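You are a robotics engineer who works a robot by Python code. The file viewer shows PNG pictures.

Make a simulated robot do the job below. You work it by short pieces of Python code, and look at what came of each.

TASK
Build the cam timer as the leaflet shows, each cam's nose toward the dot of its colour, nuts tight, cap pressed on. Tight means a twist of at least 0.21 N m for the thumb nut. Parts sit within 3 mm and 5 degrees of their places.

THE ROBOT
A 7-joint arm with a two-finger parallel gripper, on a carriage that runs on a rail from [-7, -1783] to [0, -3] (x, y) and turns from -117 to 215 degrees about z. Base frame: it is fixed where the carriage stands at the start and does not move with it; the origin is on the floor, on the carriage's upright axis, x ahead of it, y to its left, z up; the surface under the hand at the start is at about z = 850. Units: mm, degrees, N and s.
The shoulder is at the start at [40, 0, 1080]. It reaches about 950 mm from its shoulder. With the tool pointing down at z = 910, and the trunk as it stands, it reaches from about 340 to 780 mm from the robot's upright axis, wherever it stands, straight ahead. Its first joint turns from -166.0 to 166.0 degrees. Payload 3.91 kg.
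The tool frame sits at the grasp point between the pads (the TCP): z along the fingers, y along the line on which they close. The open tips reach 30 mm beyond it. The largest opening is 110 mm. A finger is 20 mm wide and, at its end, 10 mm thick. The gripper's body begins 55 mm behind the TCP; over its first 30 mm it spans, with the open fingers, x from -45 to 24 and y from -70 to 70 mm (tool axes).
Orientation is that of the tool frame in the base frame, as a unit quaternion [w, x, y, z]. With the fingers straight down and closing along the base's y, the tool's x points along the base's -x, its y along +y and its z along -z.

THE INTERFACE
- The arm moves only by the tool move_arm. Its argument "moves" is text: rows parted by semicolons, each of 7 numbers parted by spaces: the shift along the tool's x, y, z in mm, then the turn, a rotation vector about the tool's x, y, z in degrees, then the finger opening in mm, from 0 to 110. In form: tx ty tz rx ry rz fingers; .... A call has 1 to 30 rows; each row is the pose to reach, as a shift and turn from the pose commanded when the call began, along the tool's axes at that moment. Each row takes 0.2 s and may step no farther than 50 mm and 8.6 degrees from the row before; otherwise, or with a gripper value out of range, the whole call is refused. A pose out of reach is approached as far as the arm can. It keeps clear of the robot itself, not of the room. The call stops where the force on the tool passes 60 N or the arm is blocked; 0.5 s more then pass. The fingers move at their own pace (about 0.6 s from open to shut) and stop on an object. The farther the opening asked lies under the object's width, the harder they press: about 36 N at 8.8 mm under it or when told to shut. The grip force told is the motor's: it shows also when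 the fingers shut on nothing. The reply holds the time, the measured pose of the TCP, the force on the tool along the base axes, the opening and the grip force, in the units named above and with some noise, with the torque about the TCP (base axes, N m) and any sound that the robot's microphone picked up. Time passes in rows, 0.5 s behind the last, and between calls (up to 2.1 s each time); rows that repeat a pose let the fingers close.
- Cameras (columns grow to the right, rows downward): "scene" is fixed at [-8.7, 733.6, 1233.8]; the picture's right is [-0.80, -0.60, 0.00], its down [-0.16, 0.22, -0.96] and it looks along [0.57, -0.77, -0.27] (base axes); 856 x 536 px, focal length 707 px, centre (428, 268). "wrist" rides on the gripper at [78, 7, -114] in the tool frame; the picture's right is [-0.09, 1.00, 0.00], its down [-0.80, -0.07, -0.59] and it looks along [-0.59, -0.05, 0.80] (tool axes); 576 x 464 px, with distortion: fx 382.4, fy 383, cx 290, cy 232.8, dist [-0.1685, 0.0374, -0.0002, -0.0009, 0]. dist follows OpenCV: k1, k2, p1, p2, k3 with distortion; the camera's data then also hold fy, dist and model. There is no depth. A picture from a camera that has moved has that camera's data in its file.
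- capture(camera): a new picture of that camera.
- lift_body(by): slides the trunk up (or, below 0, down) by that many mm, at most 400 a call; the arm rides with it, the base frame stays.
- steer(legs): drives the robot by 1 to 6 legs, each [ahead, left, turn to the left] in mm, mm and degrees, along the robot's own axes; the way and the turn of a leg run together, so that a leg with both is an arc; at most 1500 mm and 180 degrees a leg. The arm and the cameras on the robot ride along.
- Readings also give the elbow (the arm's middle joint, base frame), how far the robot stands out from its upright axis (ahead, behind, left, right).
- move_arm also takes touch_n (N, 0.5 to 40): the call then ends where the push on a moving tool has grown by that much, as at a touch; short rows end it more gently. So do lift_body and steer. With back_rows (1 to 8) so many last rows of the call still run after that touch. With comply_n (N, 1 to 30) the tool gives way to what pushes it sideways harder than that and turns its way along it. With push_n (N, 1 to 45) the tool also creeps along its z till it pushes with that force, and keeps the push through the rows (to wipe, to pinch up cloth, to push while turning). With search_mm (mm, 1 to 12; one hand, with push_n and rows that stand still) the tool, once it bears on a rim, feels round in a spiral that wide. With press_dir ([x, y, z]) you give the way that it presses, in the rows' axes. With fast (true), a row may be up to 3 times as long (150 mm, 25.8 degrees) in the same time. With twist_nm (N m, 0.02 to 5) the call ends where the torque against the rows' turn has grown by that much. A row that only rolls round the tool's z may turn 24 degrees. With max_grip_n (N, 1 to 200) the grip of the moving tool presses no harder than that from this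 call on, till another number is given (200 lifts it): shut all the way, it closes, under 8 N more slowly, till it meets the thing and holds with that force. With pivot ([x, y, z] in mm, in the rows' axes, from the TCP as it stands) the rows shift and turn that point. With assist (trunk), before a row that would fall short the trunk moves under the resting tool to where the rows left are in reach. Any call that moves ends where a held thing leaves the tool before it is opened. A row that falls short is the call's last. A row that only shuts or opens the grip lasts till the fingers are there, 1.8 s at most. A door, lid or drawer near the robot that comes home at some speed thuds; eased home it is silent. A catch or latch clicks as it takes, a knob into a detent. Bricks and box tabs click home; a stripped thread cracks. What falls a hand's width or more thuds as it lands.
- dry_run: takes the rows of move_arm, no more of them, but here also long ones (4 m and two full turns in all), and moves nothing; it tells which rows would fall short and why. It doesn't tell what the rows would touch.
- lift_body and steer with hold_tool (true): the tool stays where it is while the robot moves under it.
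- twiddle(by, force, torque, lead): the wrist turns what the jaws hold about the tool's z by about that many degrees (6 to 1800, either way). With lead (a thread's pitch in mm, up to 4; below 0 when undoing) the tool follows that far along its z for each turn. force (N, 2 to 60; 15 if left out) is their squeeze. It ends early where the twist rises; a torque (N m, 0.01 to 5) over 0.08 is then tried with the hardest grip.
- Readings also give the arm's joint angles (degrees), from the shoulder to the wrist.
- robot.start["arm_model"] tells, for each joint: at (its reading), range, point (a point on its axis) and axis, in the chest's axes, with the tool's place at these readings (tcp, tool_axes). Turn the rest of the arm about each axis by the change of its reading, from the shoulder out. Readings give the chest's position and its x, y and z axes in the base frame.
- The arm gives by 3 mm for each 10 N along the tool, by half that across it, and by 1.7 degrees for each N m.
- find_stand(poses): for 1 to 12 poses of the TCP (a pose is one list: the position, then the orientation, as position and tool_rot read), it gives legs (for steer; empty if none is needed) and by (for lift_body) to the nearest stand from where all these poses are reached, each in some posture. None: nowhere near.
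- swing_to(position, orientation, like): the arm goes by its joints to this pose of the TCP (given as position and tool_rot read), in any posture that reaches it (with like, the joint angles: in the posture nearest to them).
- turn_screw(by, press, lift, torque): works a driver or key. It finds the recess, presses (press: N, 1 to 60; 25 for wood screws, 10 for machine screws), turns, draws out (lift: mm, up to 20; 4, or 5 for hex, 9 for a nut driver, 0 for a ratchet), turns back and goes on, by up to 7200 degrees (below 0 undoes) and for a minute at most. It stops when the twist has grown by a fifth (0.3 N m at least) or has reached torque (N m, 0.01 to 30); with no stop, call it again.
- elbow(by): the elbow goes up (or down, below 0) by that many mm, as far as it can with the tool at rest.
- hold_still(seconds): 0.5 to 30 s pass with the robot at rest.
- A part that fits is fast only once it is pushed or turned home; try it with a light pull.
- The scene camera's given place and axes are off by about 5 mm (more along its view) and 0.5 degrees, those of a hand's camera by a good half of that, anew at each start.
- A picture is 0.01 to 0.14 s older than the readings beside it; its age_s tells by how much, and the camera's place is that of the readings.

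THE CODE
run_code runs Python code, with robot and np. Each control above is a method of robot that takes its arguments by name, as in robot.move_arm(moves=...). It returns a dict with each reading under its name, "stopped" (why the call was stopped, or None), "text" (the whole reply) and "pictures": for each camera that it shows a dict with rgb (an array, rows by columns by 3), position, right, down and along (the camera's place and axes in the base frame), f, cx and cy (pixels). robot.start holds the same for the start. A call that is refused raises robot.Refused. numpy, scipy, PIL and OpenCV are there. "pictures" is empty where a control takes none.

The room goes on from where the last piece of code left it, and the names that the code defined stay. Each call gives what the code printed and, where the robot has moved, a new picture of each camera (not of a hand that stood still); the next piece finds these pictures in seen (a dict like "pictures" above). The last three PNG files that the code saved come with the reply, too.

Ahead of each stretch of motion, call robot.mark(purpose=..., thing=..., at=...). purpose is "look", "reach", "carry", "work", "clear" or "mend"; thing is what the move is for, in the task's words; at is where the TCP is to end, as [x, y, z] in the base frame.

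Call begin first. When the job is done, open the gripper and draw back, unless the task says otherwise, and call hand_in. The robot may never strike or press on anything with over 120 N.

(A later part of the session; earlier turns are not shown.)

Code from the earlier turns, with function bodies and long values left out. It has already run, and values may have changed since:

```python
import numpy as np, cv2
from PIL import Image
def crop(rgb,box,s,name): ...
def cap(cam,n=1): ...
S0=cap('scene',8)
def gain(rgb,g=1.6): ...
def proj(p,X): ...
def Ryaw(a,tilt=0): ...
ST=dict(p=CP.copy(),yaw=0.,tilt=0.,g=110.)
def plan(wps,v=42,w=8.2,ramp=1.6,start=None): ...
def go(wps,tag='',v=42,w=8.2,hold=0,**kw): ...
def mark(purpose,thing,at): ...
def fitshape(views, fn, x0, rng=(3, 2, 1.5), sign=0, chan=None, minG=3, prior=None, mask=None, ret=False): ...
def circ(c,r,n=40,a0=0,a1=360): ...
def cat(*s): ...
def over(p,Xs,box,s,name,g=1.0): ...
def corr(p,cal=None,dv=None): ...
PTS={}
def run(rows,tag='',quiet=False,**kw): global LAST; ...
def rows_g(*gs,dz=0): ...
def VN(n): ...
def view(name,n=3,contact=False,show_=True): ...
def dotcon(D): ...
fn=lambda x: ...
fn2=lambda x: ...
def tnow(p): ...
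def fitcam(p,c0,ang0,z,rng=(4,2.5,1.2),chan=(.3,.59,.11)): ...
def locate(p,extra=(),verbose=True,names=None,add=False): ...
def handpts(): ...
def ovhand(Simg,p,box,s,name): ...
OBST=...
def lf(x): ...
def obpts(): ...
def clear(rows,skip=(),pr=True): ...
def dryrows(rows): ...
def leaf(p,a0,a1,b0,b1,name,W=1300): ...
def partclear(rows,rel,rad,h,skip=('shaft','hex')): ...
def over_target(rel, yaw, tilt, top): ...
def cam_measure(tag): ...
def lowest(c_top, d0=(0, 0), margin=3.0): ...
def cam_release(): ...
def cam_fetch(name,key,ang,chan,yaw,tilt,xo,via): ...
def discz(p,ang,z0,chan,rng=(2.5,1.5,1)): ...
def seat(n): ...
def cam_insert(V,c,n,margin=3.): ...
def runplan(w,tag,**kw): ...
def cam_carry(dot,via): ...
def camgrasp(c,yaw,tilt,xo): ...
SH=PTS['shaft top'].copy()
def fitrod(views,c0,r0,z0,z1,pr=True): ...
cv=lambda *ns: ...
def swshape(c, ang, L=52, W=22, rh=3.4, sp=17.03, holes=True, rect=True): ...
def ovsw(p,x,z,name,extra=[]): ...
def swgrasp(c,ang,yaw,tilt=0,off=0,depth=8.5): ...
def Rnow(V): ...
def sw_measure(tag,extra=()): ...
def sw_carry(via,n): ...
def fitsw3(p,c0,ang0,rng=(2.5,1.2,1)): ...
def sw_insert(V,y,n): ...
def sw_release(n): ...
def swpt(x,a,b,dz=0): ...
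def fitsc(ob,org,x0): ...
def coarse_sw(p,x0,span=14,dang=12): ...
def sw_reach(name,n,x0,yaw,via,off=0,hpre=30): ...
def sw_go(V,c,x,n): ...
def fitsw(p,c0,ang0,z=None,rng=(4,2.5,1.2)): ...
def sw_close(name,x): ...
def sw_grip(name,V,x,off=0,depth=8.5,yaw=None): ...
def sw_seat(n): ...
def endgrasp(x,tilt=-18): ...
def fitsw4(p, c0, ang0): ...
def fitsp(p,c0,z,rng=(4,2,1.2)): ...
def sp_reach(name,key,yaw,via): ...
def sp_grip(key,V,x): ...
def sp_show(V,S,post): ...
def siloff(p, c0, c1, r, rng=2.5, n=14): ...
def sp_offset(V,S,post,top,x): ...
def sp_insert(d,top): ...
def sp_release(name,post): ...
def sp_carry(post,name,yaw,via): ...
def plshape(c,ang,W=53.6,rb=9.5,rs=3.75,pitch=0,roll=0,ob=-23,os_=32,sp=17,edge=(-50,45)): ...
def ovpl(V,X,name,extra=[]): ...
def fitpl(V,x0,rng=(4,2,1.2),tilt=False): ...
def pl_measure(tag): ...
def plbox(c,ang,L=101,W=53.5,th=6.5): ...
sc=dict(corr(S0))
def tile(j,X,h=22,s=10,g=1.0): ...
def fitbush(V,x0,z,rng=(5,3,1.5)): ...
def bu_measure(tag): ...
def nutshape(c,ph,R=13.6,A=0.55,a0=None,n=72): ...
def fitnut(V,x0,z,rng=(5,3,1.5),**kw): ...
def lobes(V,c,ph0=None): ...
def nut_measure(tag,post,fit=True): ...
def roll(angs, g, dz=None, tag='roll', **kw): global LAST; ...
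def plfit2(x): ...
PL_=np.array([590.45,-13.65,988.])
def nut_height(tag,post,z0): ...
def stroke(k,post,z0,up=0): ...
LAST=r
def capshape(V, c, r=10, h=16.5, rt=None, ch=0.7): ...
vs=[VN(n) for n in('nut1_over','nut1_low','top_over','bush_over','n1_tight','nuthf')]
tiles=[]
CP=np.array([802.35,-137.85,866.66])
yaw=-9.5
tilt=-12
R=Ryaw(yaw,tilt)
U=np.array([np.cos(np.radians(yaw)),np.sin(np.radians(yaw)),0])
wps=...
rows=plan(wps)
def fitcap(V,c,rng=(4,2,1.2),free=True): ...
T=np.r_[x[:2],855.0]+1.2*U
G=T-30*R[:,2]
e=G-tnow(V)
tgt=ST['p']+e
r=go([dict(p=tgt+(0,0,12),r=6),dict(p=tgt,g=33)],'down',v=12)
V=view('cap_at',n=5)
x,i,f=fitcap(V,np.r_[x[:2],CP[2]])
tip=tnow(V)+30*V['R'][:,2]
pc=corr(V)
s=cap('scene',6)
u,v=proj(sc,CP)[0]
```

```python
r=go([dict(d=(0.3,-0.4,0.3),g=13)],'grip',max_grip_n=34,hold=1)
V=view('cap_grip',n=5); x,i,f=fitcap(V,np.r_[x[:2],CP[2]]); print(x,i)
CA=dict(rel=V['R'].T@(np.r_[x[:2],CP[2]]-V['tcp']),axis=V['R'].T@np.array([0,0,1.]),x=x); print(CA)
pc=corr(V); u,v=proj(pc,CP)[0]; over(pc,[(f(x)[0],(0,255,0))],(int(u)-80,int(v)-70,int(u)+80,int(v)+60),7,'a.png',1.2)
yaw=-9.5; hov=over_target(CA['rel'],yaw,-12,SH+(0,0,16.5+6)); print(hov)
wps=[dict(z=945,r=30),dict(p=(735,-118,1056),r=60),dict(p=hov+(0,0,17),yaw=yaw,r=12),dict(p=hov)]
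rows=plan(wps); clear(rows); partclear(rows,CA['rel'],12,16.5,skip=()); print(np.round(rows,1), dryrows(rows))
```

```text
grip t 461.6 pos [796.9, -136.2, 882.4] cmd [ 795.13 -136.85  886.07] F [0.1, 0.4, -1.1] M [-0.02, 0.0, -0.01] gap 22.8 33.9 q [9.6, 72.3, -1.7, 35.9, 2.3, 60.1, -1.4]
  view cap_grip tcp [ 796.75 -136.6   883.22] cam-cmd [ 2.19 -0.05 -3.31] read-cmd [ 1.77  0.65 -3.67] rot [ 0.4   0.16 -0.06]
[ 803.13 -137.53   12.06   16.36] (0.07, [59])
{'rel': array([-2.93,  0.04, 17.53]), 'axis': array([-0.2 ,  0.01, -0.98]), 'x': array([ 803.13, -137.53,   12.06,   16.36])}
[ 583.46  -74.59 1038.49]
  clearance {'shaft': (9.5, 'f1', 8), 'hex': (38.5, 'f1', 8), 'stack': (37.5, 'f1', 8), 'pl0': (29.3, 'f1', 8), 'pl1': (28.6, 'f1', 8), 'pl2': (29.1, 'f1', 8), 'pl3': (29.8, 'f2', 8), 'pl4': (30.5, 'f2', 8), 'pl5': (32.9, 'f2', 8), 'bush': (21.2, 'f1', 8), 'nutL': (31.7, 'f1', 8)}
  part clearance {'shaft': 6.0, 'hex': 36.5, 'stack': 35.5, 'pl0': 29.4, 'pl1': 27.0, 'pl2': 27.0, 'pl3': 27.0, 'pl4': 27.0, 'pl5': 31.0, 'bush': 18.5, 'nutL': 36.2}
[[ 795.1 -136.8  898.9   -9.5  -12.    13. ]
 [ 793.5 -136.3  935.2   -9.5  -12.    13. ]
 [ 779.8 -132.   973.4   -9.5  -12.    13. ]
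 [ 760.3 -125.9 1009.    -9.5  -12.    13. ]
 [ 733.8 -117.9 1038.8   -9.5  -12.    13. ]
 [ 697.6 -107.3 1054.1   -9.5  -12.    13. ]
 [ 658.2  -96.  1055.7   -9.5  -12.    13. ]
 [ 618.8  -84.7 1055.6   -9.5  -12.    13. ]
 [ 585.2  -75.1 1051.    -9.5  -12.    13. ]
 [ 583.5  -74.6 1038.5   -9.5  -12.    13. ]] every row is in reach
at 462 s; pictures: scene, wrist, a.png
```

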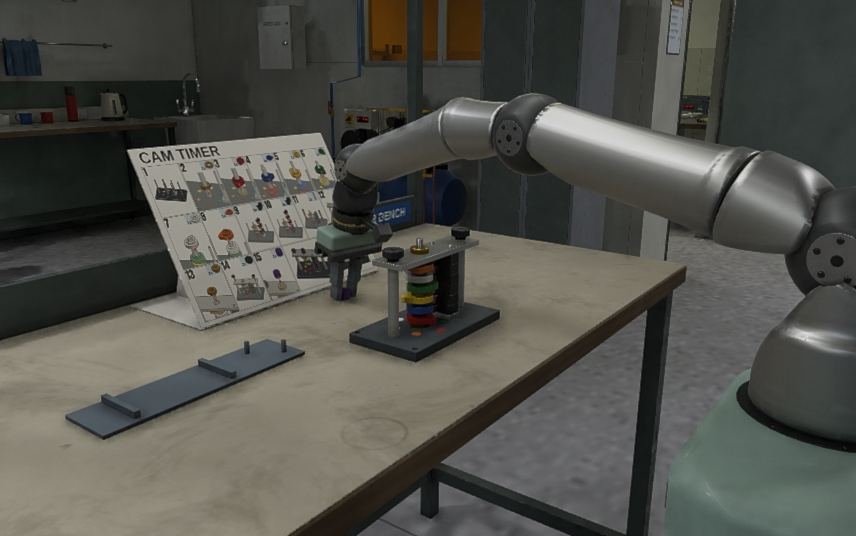

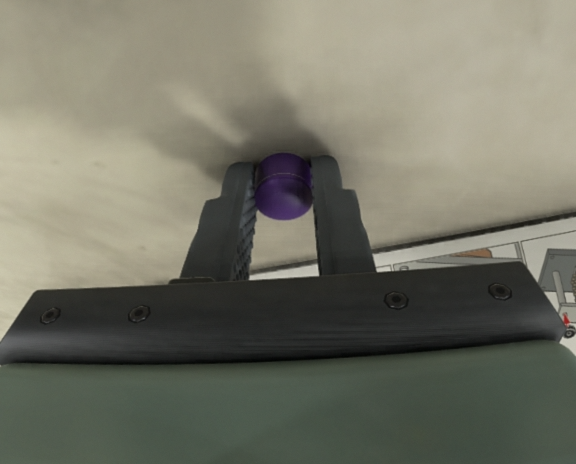

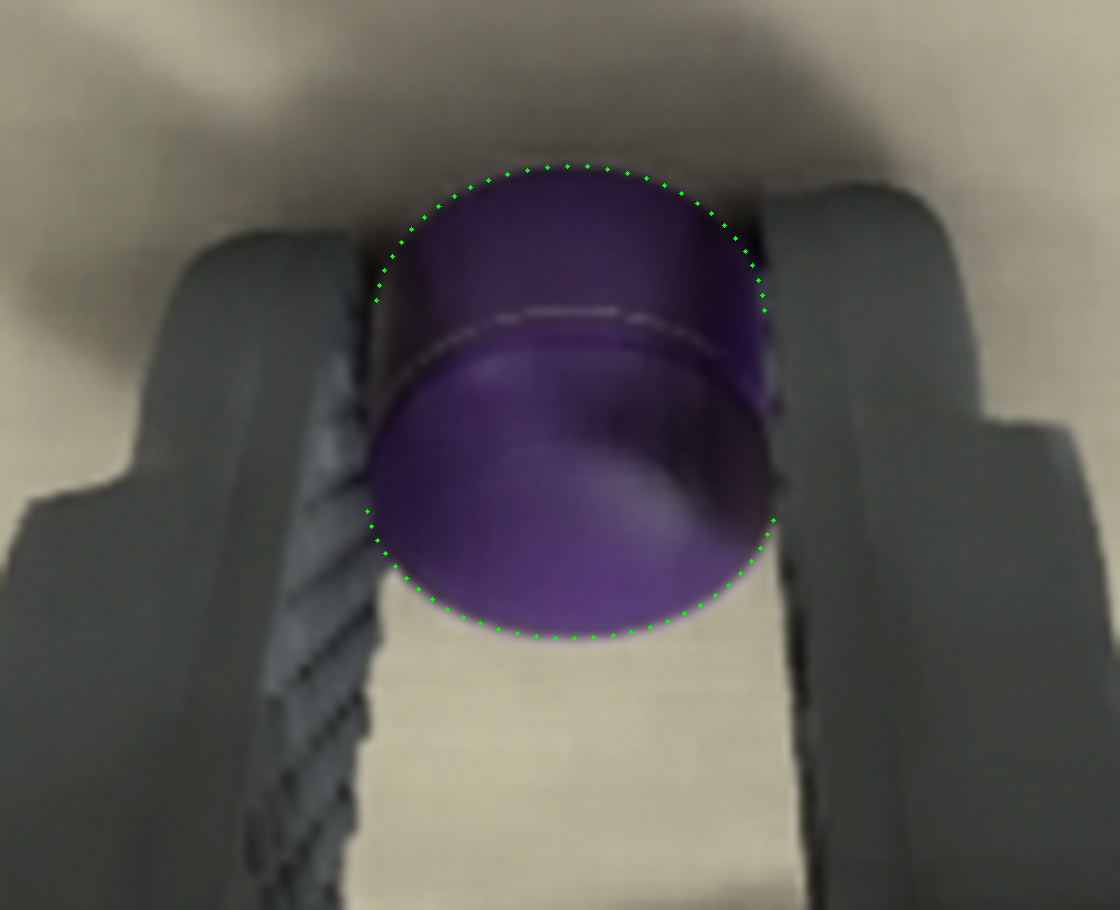

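```python
mark('carry','cap',hov-(0,0,18))
r=run(rows,'carry')
def cap_measure(tag,contact=False):
    V=view('cap'+tag,n=5,contact=contact); locate(V); t=tnow(V); Rv=Rnow(V); c=t+Rv@CA['rel']; ax=Rv@CA['axis']; b=c-16.5*ax
    x,i,f=fitcap(V,c,rng=(2,1.2)); print('pred top',c,'bottom',b,'axis',ax,'fit',x,i,'to pin',SH[:2]-b[:2])
    pc=corr(V)
    over(pc,[(f(x)[0],(0,255,0)),(circ(SH,4.9)[0],(255,0,0)),(circ((SH[0],SH[1],987),14)[0],(255,0,255)),(plbox((589.8,-98.7,979),-90.4,L=99,th=0),(0,128,255))],(200,70,370,240),6,'a.png',1.3)
    s=cap('scene',6); sc['rgb']=s['rgb']; over(sc,[(circ(SH,4.9)[0],(255,0,0)),(circ(b,12)[0],(0,255,0))],(395,205,445,265),16,'b.png',1.8)
    return V,b
V,b=cap_measure('_over')
```

```text
carry t 464.1 pos [584.3, -74.5, 1036.7] cmd [ 583.46  -74.59 1038.49] F [0.4, -0.1, 0.0] M [-0.02, -0.02, -0.01] gap 22.8 34.3 q [5.7, 24.2, -2.2, 100.6, 1.2, 43.4, 1.0]
  view cap_over tcp [ 584.01  -74.56 1036.89] cam-cmd [ 0.51 -0.03 -2.14] read-cmd [ 0.84  0.09 -1.79] rot [ 0.27  0.19 -0.06]
  located cap_over ['yellow', 'orange', 'scrC'] dv [ 0.18  0.05 -0.6   0.04 -0.01 -0.03] rms 0.44 tcp [ 584.19  -74.51 1036.29] err [ 0.73  0.07 -2.21]
pred top [ 590.57  -75.47 1019.72] bottom [ 590.56  -75.49 1003.22] axis [0. 0. 1.] fit [590.91 -75.55  11.8   17.55] (0.1, [59]) to pin [-0.67 -0.13]
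at 464 s; pictures: scene, wrist, a.png, b.png
```

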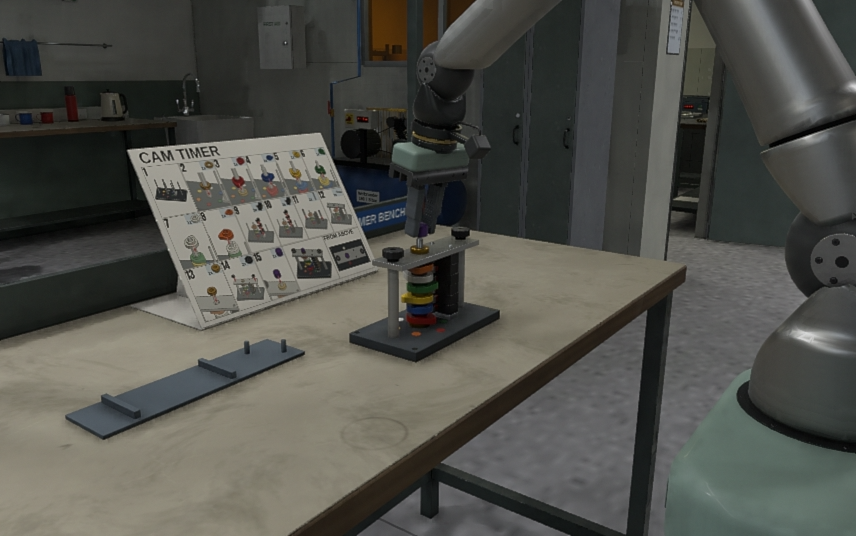

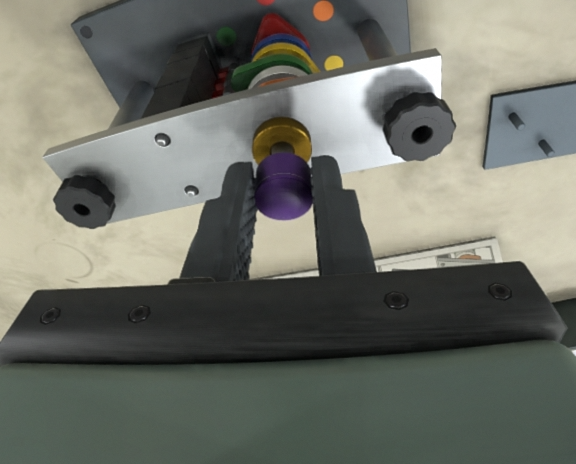

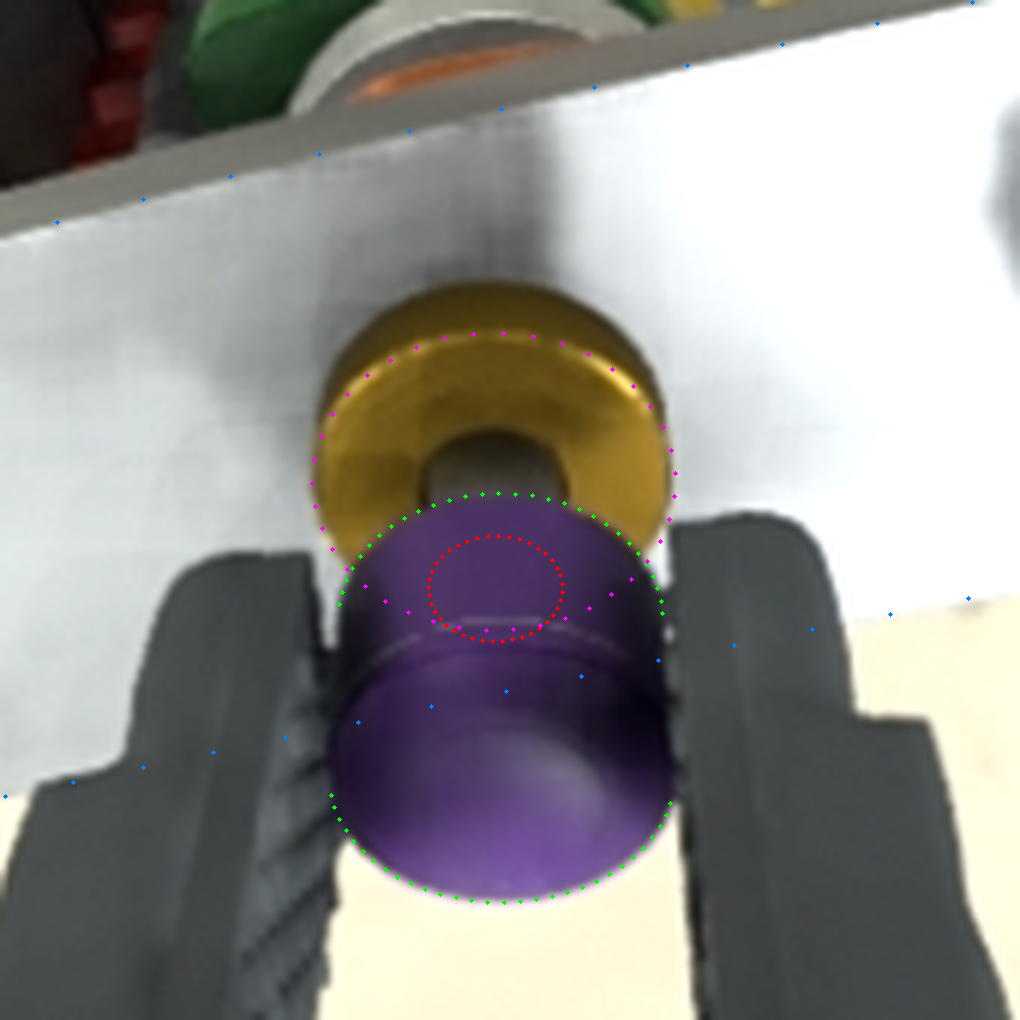

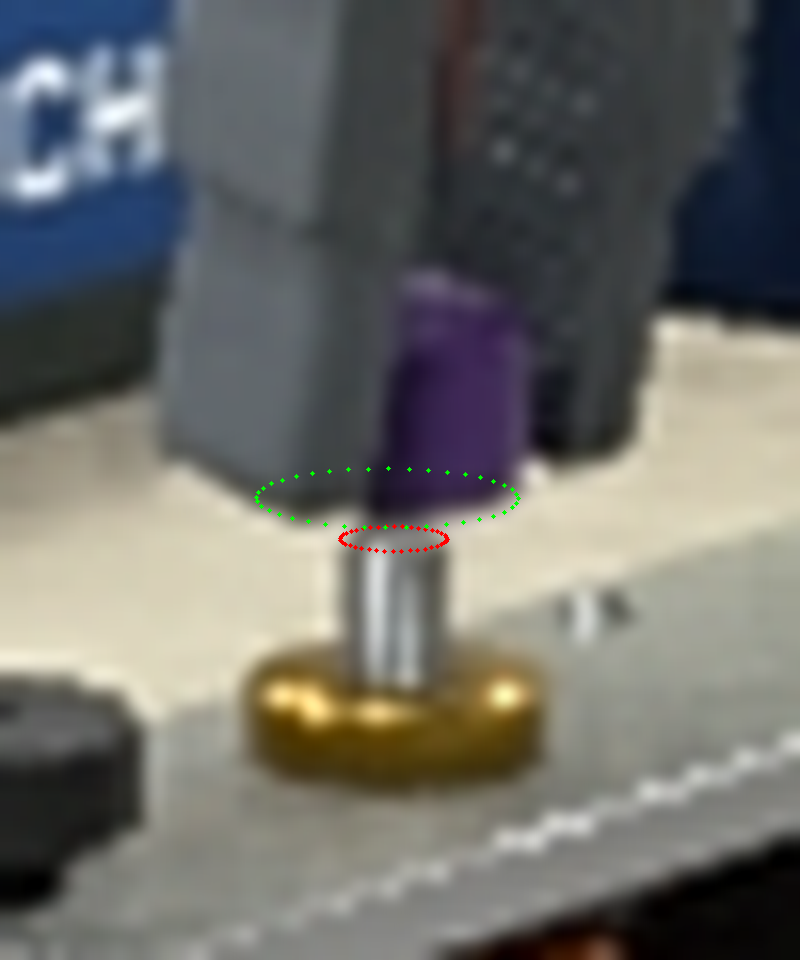

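```python
mark('carry','cap',(583.5,-74.6,1021))
s0=np.r_[ST['p'],ST['yaw'],ST['tilt'],ST['g']]; d=np.array([-0.4,-0.1,0,0,0,0])
rows=[]
for z in np.arange(1037,1016,-1.5):
    x=s0+d; x[2]=z; rows.append(x)
r=run(np.array(rows),'cap down',touch_n=4)
print(ST); V,b=cap_measure('_low',True)
```

```text
cap down t 467.0 pos [584.2, -73.4, 1023.0] cmd [ 583.06  -74.69 1020.5 ] F [-0.5, 0.1, 0.5] M [-0.02, 0.05, 0.01] gap 22.8 33.9 q [5.8, 25.3, -2.1, 101.5, 1.3, 41.4, 0.9]
   | stopped in row 12: the force on the tool changed by as much as was asked; the commanded pose now lies on the row's line, as far along as the tool got
{'p': array([ 583.06,  -74.69, 1020.5 ]), 'yaw': np.float64(-9.5), 'tilt': np.float64(-12.0), 'g': np.float64(13.0)}
  view cap_low tcp [ 584.36  -74.57 1021.76] cam-cmd [ 1.46 -1.06  0.01] read-cmd [1.14 1.29 2.5 ] rot [ 0.33  0.2  -0.13]
  located cap_low ['yellow', 'orange', 'scrC'] dv [ 0.13 -0.48 -0.68 -0.02 -0.    0.01] rms 0.31 tcp [ 584.49  -75.05 1021.07] err [ 1.43 -0.36  0.57]
pred top [ 590.86  -76.01 1004.51] bottom [590.85 -76.04 988.01] axis [0. 0. 1.] fit [590.99 -76.05  11.98  16.91] (0.07, [59]) to pin [-0.96  0.41]
at 467 s; pictures: scene, wrist, a.png, b.png
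```

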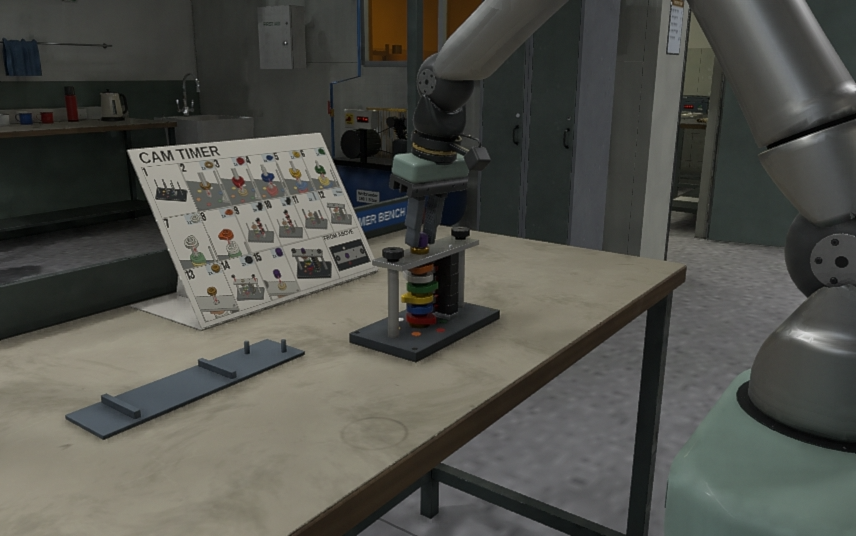

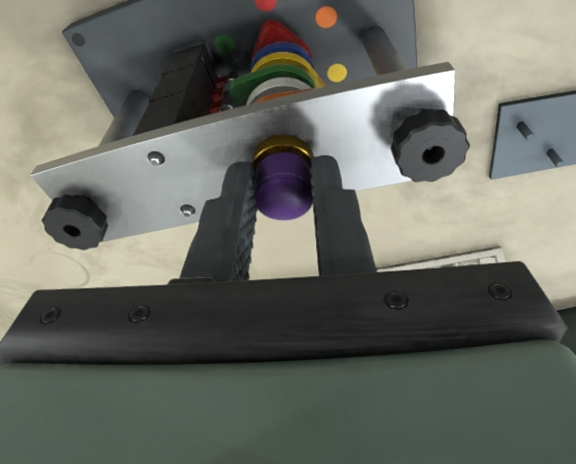

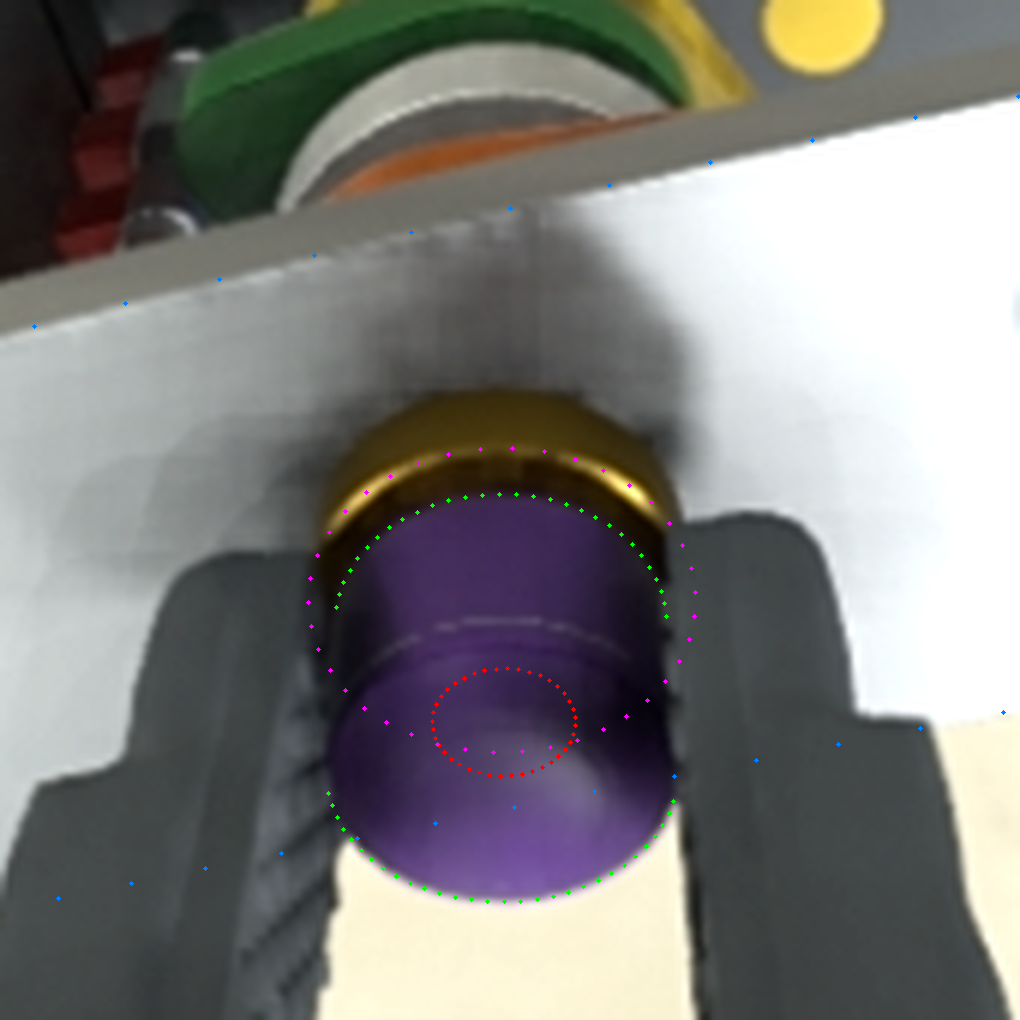

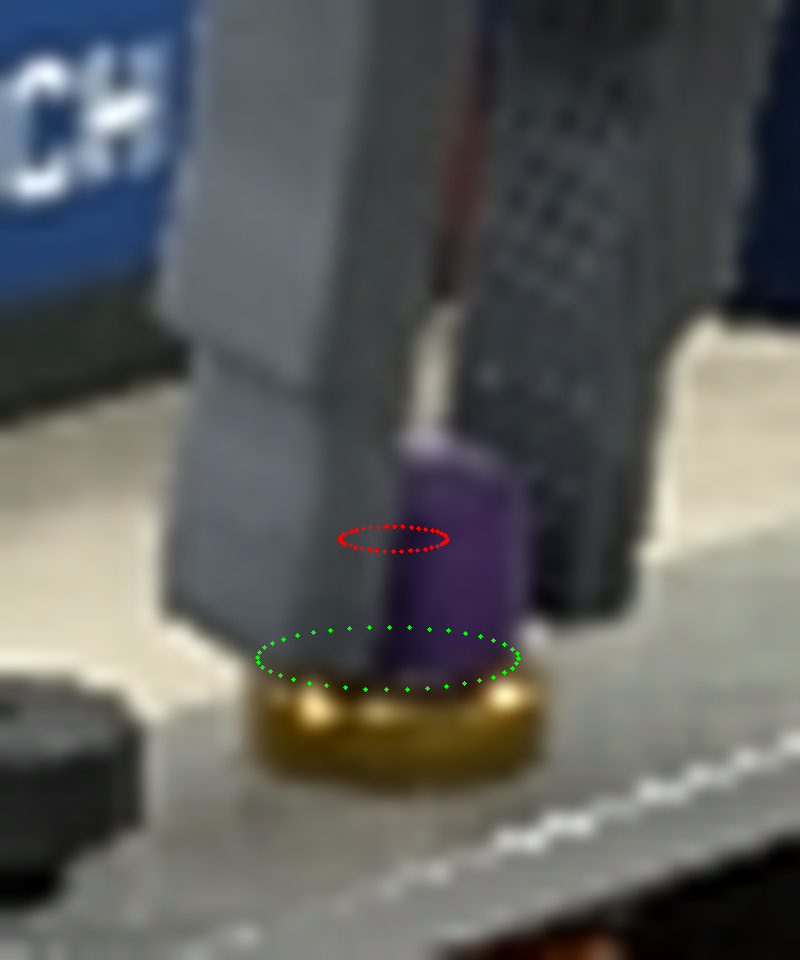

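```python
mark('work','cap',(583.5,-74.6,1018))
Rc=Ryaw(ST['yaw'],ST['tilt']); dn=Rc.T@np.array([0,0,-1.]); print(dn)
p0=ST['p'].copy(); s0=np.r_[ST['p'],ST['yaw'],ST['tilt'],ST['g']]
r=run(np.array([s0]*7),'press',push_n=25,press_dir=[float(v) for v in dn])
print(r['text']); ST['p'][:2]=p0[:2]
V,b=cap_measure('_press',True)
```

```text
[0.21 0.   0.98]
press t 468.6 pos [583.5, -75.2, 1019.5] cmd [ 582.92  -74.41 1018.96] F [-6.8, 1.9, 23.7] M [-0.05, 0.0, 0.03] gap 23.1 34.6 q [5.7, 25.6, -2.2, 101.8, 1.3, 40.4, 0.9]
   | mean force: [-5.1, 1.25, 19.21]
   | heard: snap
time: 468.6
position: [583.5, -75.2, 1019.5]
tool_rot: [0.106, 0.083, 0.991, -0.006]
force: [-6.8, 1.9, 23.7]
mean force: [-5.1, 1.25, 19.21]
wrist_torque: [-0.05, 0.0, 0.03]
finger_gap: 23.1
gripper_force: 34.6
joint angles: [5.7, 25.6, -2.2, 101.8, 1.3, 40.4, 0.9]
elbow: [237.8, -24.4, 1406.0]
joints allow a turn about the tool's z of: [220.0, -220.0]
trunk travel left (down, up): [-525.0, 65.0]
robot x, y, heading: [1.5, -3.3, -0.2]
stands out: [618.0, 209.0, 244.0, 1992.0]
chest position: [-1.0, -0.9, 1080.1]
chest axes: [[1.0, -0.0032, 0.0016], [0.0032, 1.0, -0.0002], [-0.0016, 0.0002, 1.0]]
heard: snap
  view cap_press tcp [ 583.21  -74.81 1019.23] cam-cmd [-0.14  0.28  0.  ] read-cmd [ 0.44 -0.51  0.54] rot [ 0.15 -0.25  0.  ]
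  located cap_press ['yellow', 'orange', 'scrC'] dv [ 1.   -0.11 -0.7   0.04 -0.06 -0.03] rms 0.44 tcp [ 584.21  -74.92 1018.53] err [ 1.15 -0.23 -0.43]
pred top [ 590.73  -75.9  1002.02] bottom [590.86 -75.97 985.52] axis [-0.01  0.    1.  ] fit [591.96 -76.22  12.18  17.05] (0.09, [58]) to pin [-0.97  0.34]
at 469 s; pictures: scene, wrist, a.png, b.png
```

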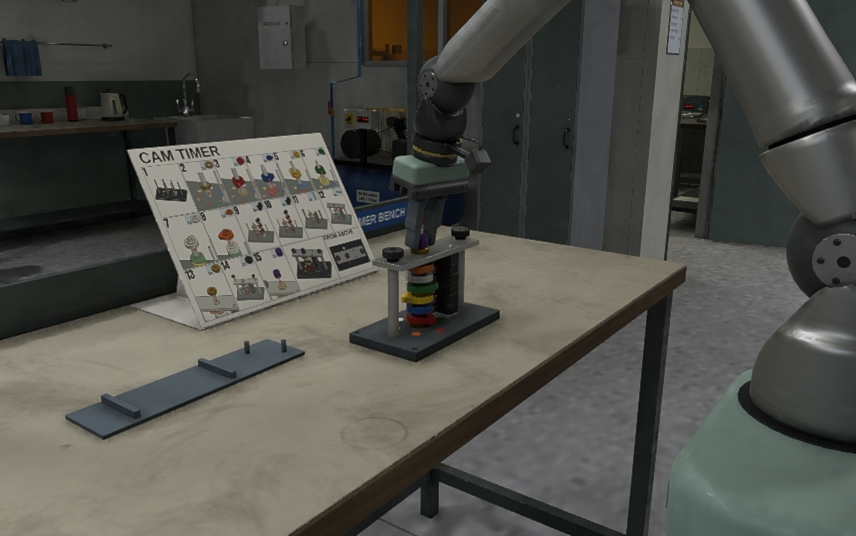

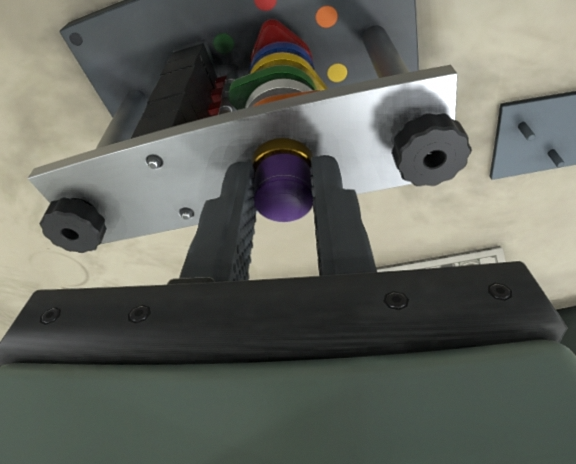

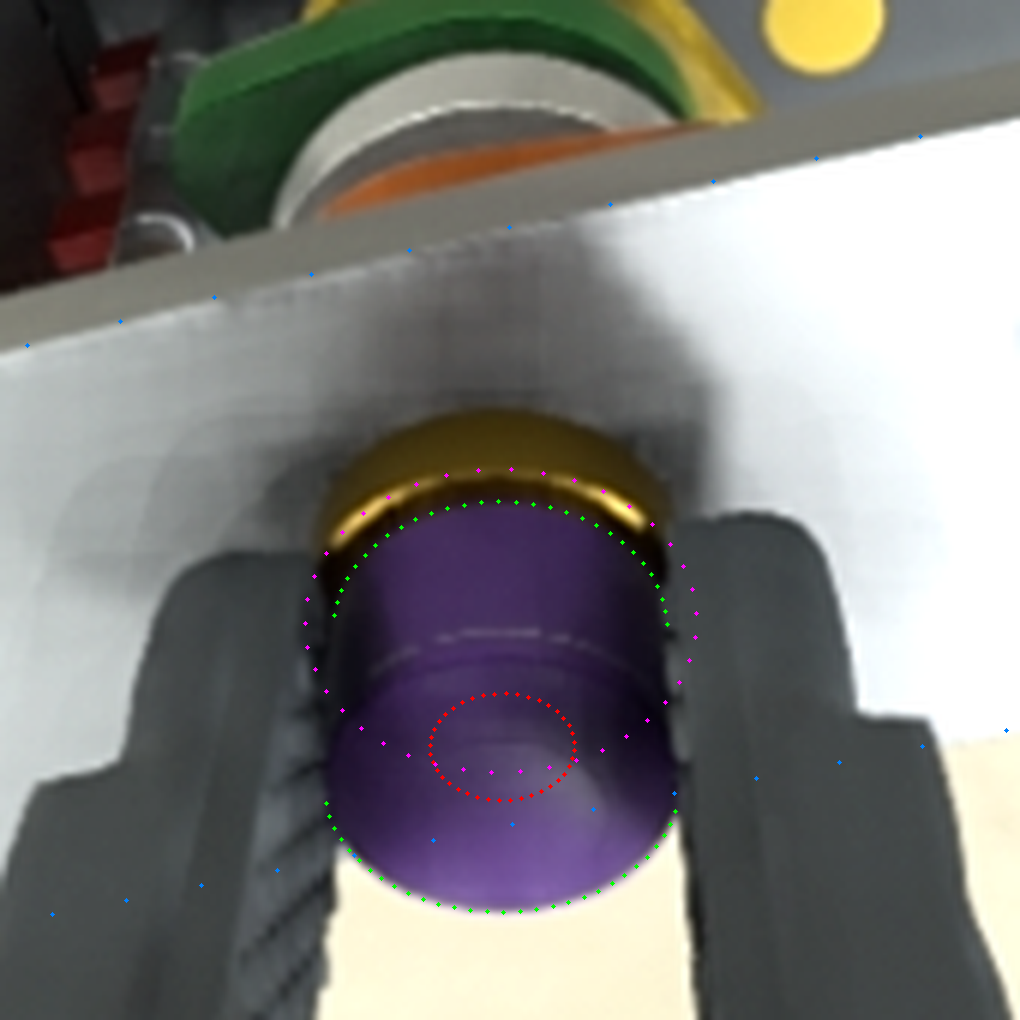

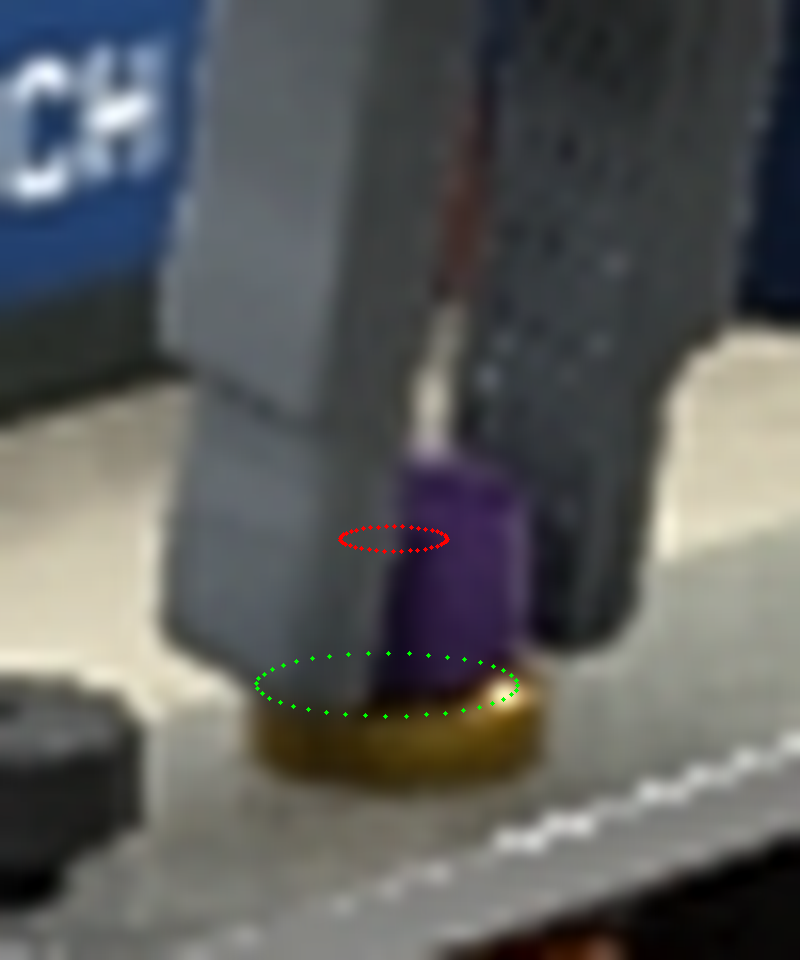

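```python
mark('work','cap',(583.5,-74.6,1021))
z0=LAST['position'][2]
def upstep(dz,n=2,hold=2):
    s0=np.r_[ST['p'],ST['yaw'],ST['tilt'],ST['g']]; rows=[s0+np.array([0,0,dz*(i+1)/n,0,0,0]) for i in range(n)]; rows+=[rows[-1]]*hold
    r=run(np.array(rows),'pull',quiet=True); F=np.array(r.get('mean force',r.get('mean_force',r['force']))); print('z',r['position'][2],'F',F,r['force'],[l for l in r['text'].split('\n') if 'heard' in l or 'stopp' in l]); return F
F=upstep(7,3,2)
for k in range(3):
    if F[2]<-3 or LAST['position'][2]-z0>3.5: break
    F=upstep(float(np.clip((F[2]+4.3)*0.36,0.6,3.0)),2,2)
V,b=cap_measure('_pull',True)
```

```text
z 1019.4 F [-2.75  2.34  9.88] [-2.5, 2.4, 9.5] []
z 1019.5 F [-2.02  2.1   2.94] [-2.3, 1.8, 3.9] []
z 1019.5 F [-1.74  1.61 -2.79] [-1.9, 2.7, -2.4] []
z 1019.5 F [-3.89  1.37 -4.46] [-4.2, 0.6, -3.1] []
  view cap_pull tcp [ 583.8   -75.35 1018.75] cam-cmd [  0.74  -0.81 -14.16] read-cmd [  0.74  -0.51 -12.66] rot [ 0.16  0.37 -0.  ]
  located cap_pull ['yellow', 'orange', 'scrC'] dv [ 0.47  0.22 -0.14  0.03 -0.04  0.01] rms 0.24 tcp [ 584.27  -75.13 1018.61] err [  1.21  -0.44 -13.56]
pred top [ 590.61  -76.11 1002.03] bottom [590.56 -76.17 985.53] axis [0. 0. 1.] fit [591.62 -76.31  12.23  16.82] (0.08, [58]) to pin [-0.67  0.54]
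at 472 s; pictures: scene, wrist, a.png, b.png
```

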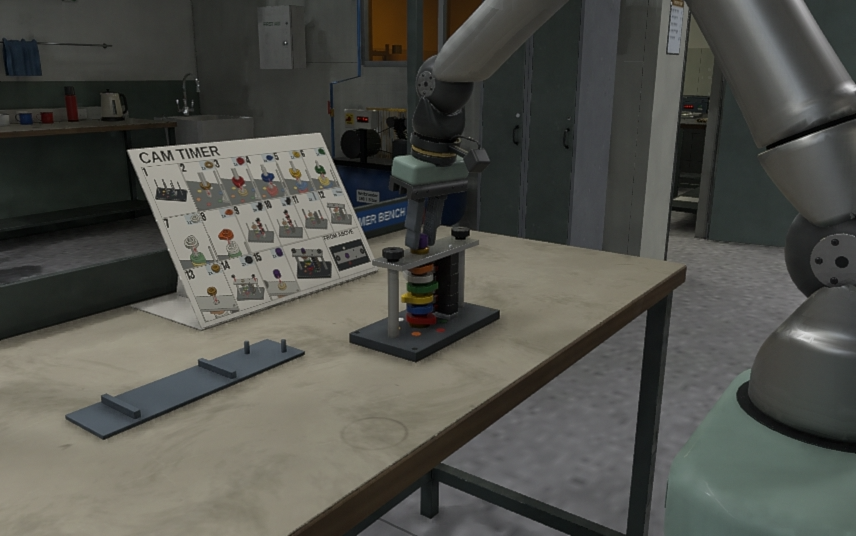

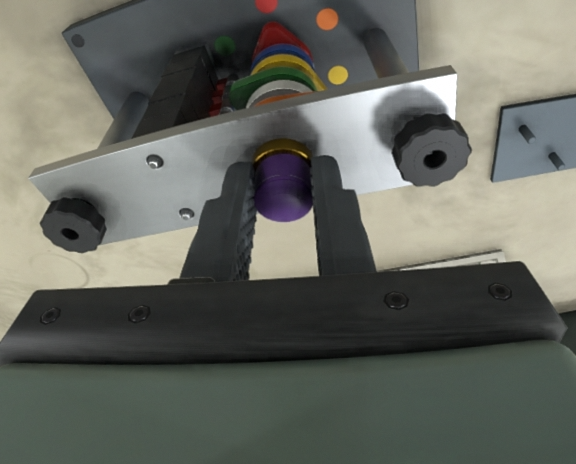

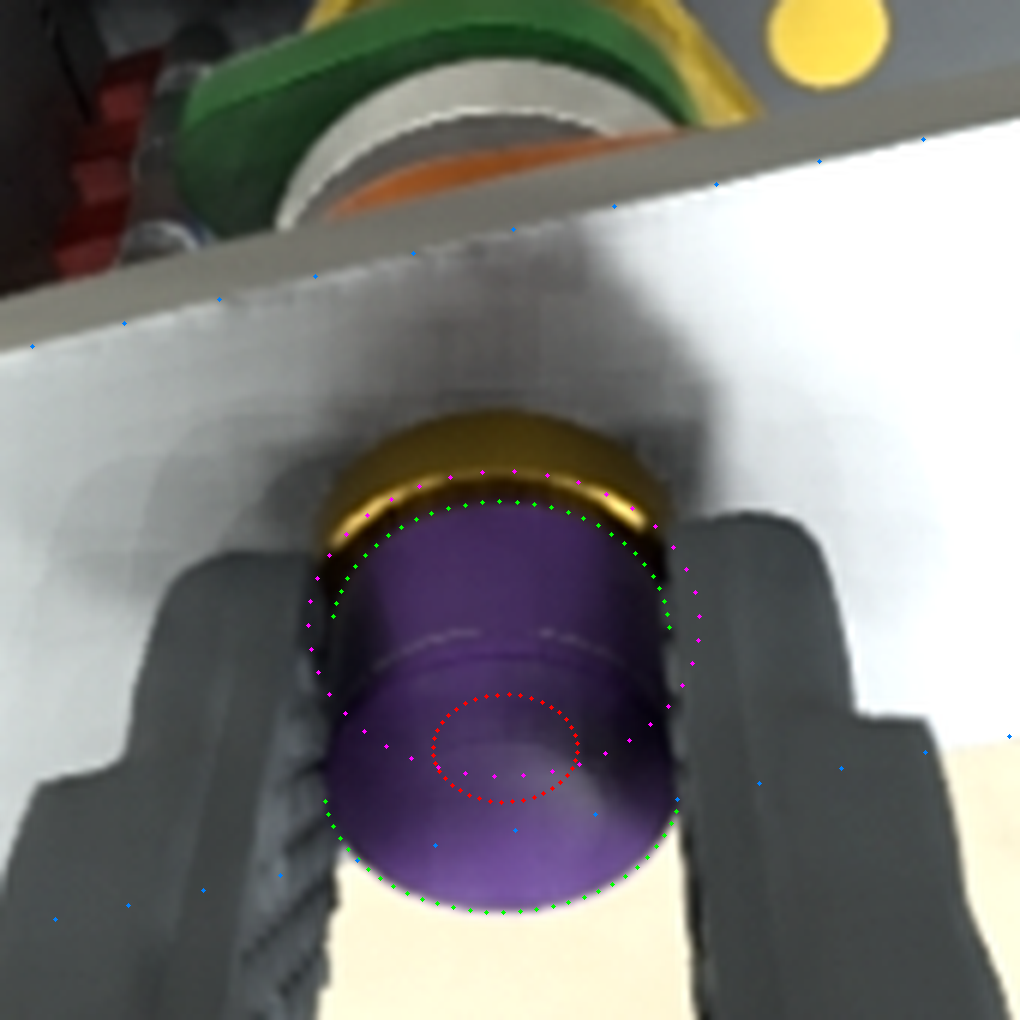

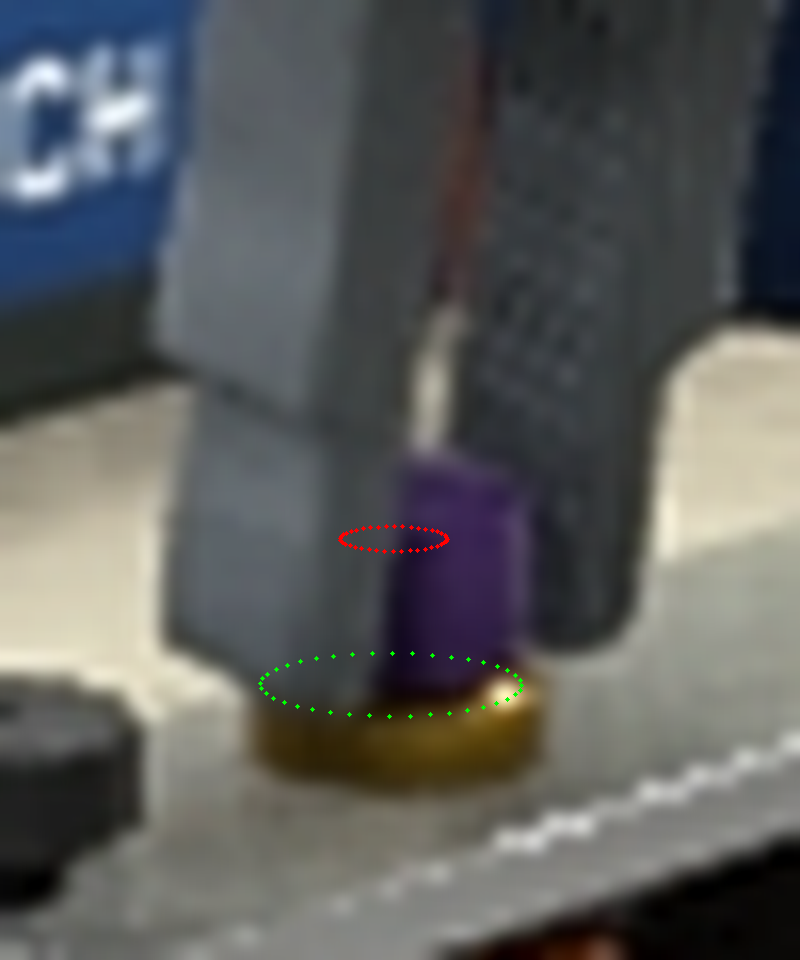

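```python
ST['p'][2]=1022.0
mark('clear','cap',(520,-70,1100))
r=run(rows_g(44,dz=-1),'release',max_grip_n=200)
r=go([dict(d=(-6,1,50),r=25),dict(p=(520,-70,1100),g=70)],'draw back')
V=view('final',n=6); locate(V)
Image.fromarray(V['rgb']).resize((1440,1160),Image.LANCZOS).save('a.png')
s=cap('scene',12); sc['rgb']=s['rgb']; crop(gain(s['rgb'],1.7),(340,215,510,370),8,'b.png')
s0_=S0['rgb']; Image.fromarray(np.vstack([gain(s0_,1.3),gain(s['rgb'],1.3)])).resize((1284,1608),Image.LANCZOS).save('c.png')
```

```text
release t 473.2 pos [584.8, -75.5, 1018.1] cmd [ 583.06  -74.69 1021.  ] F [-0.8, 0.7, 0.1] M [0.03, -0.01, 0.02] gap 43.8 0.0 q [5.9, 25.5, -2.0, 101.7, 1.5, 40.9, 0.7]
draw back t 474.7 pos [522.0, -70.7, 1099.0] cmd [ 520.  -70. 1100.] F [-0.8, -0.7, 0.7] M [0.0, 0.04, 0.0] gap 69.8 0.1 q [5.8, 11.6, -2.5, 108.1, 0.6, 48.3, 0.8]
  view final tcp [ 521.72  -71.12 1099.11] cam-cmd [ 2.22 -2.05 -1.17] read-cmd [ 2.  -0.7 -1. ] rot [0.17 0.06 0.02]
  located final ['yellow', 'orange', 'red', 'scrA', 'scrC'] dv [ 0.37 -0.72 -0.42 -0.03 -0.04 -0.04] rms 0.51 tcp [ 522.09  -71.84 1098.69] err [ 2.09 -1.84 -1.31]
at 475 s; pictures: scene, wrist, a.png, b.png, c.png
```

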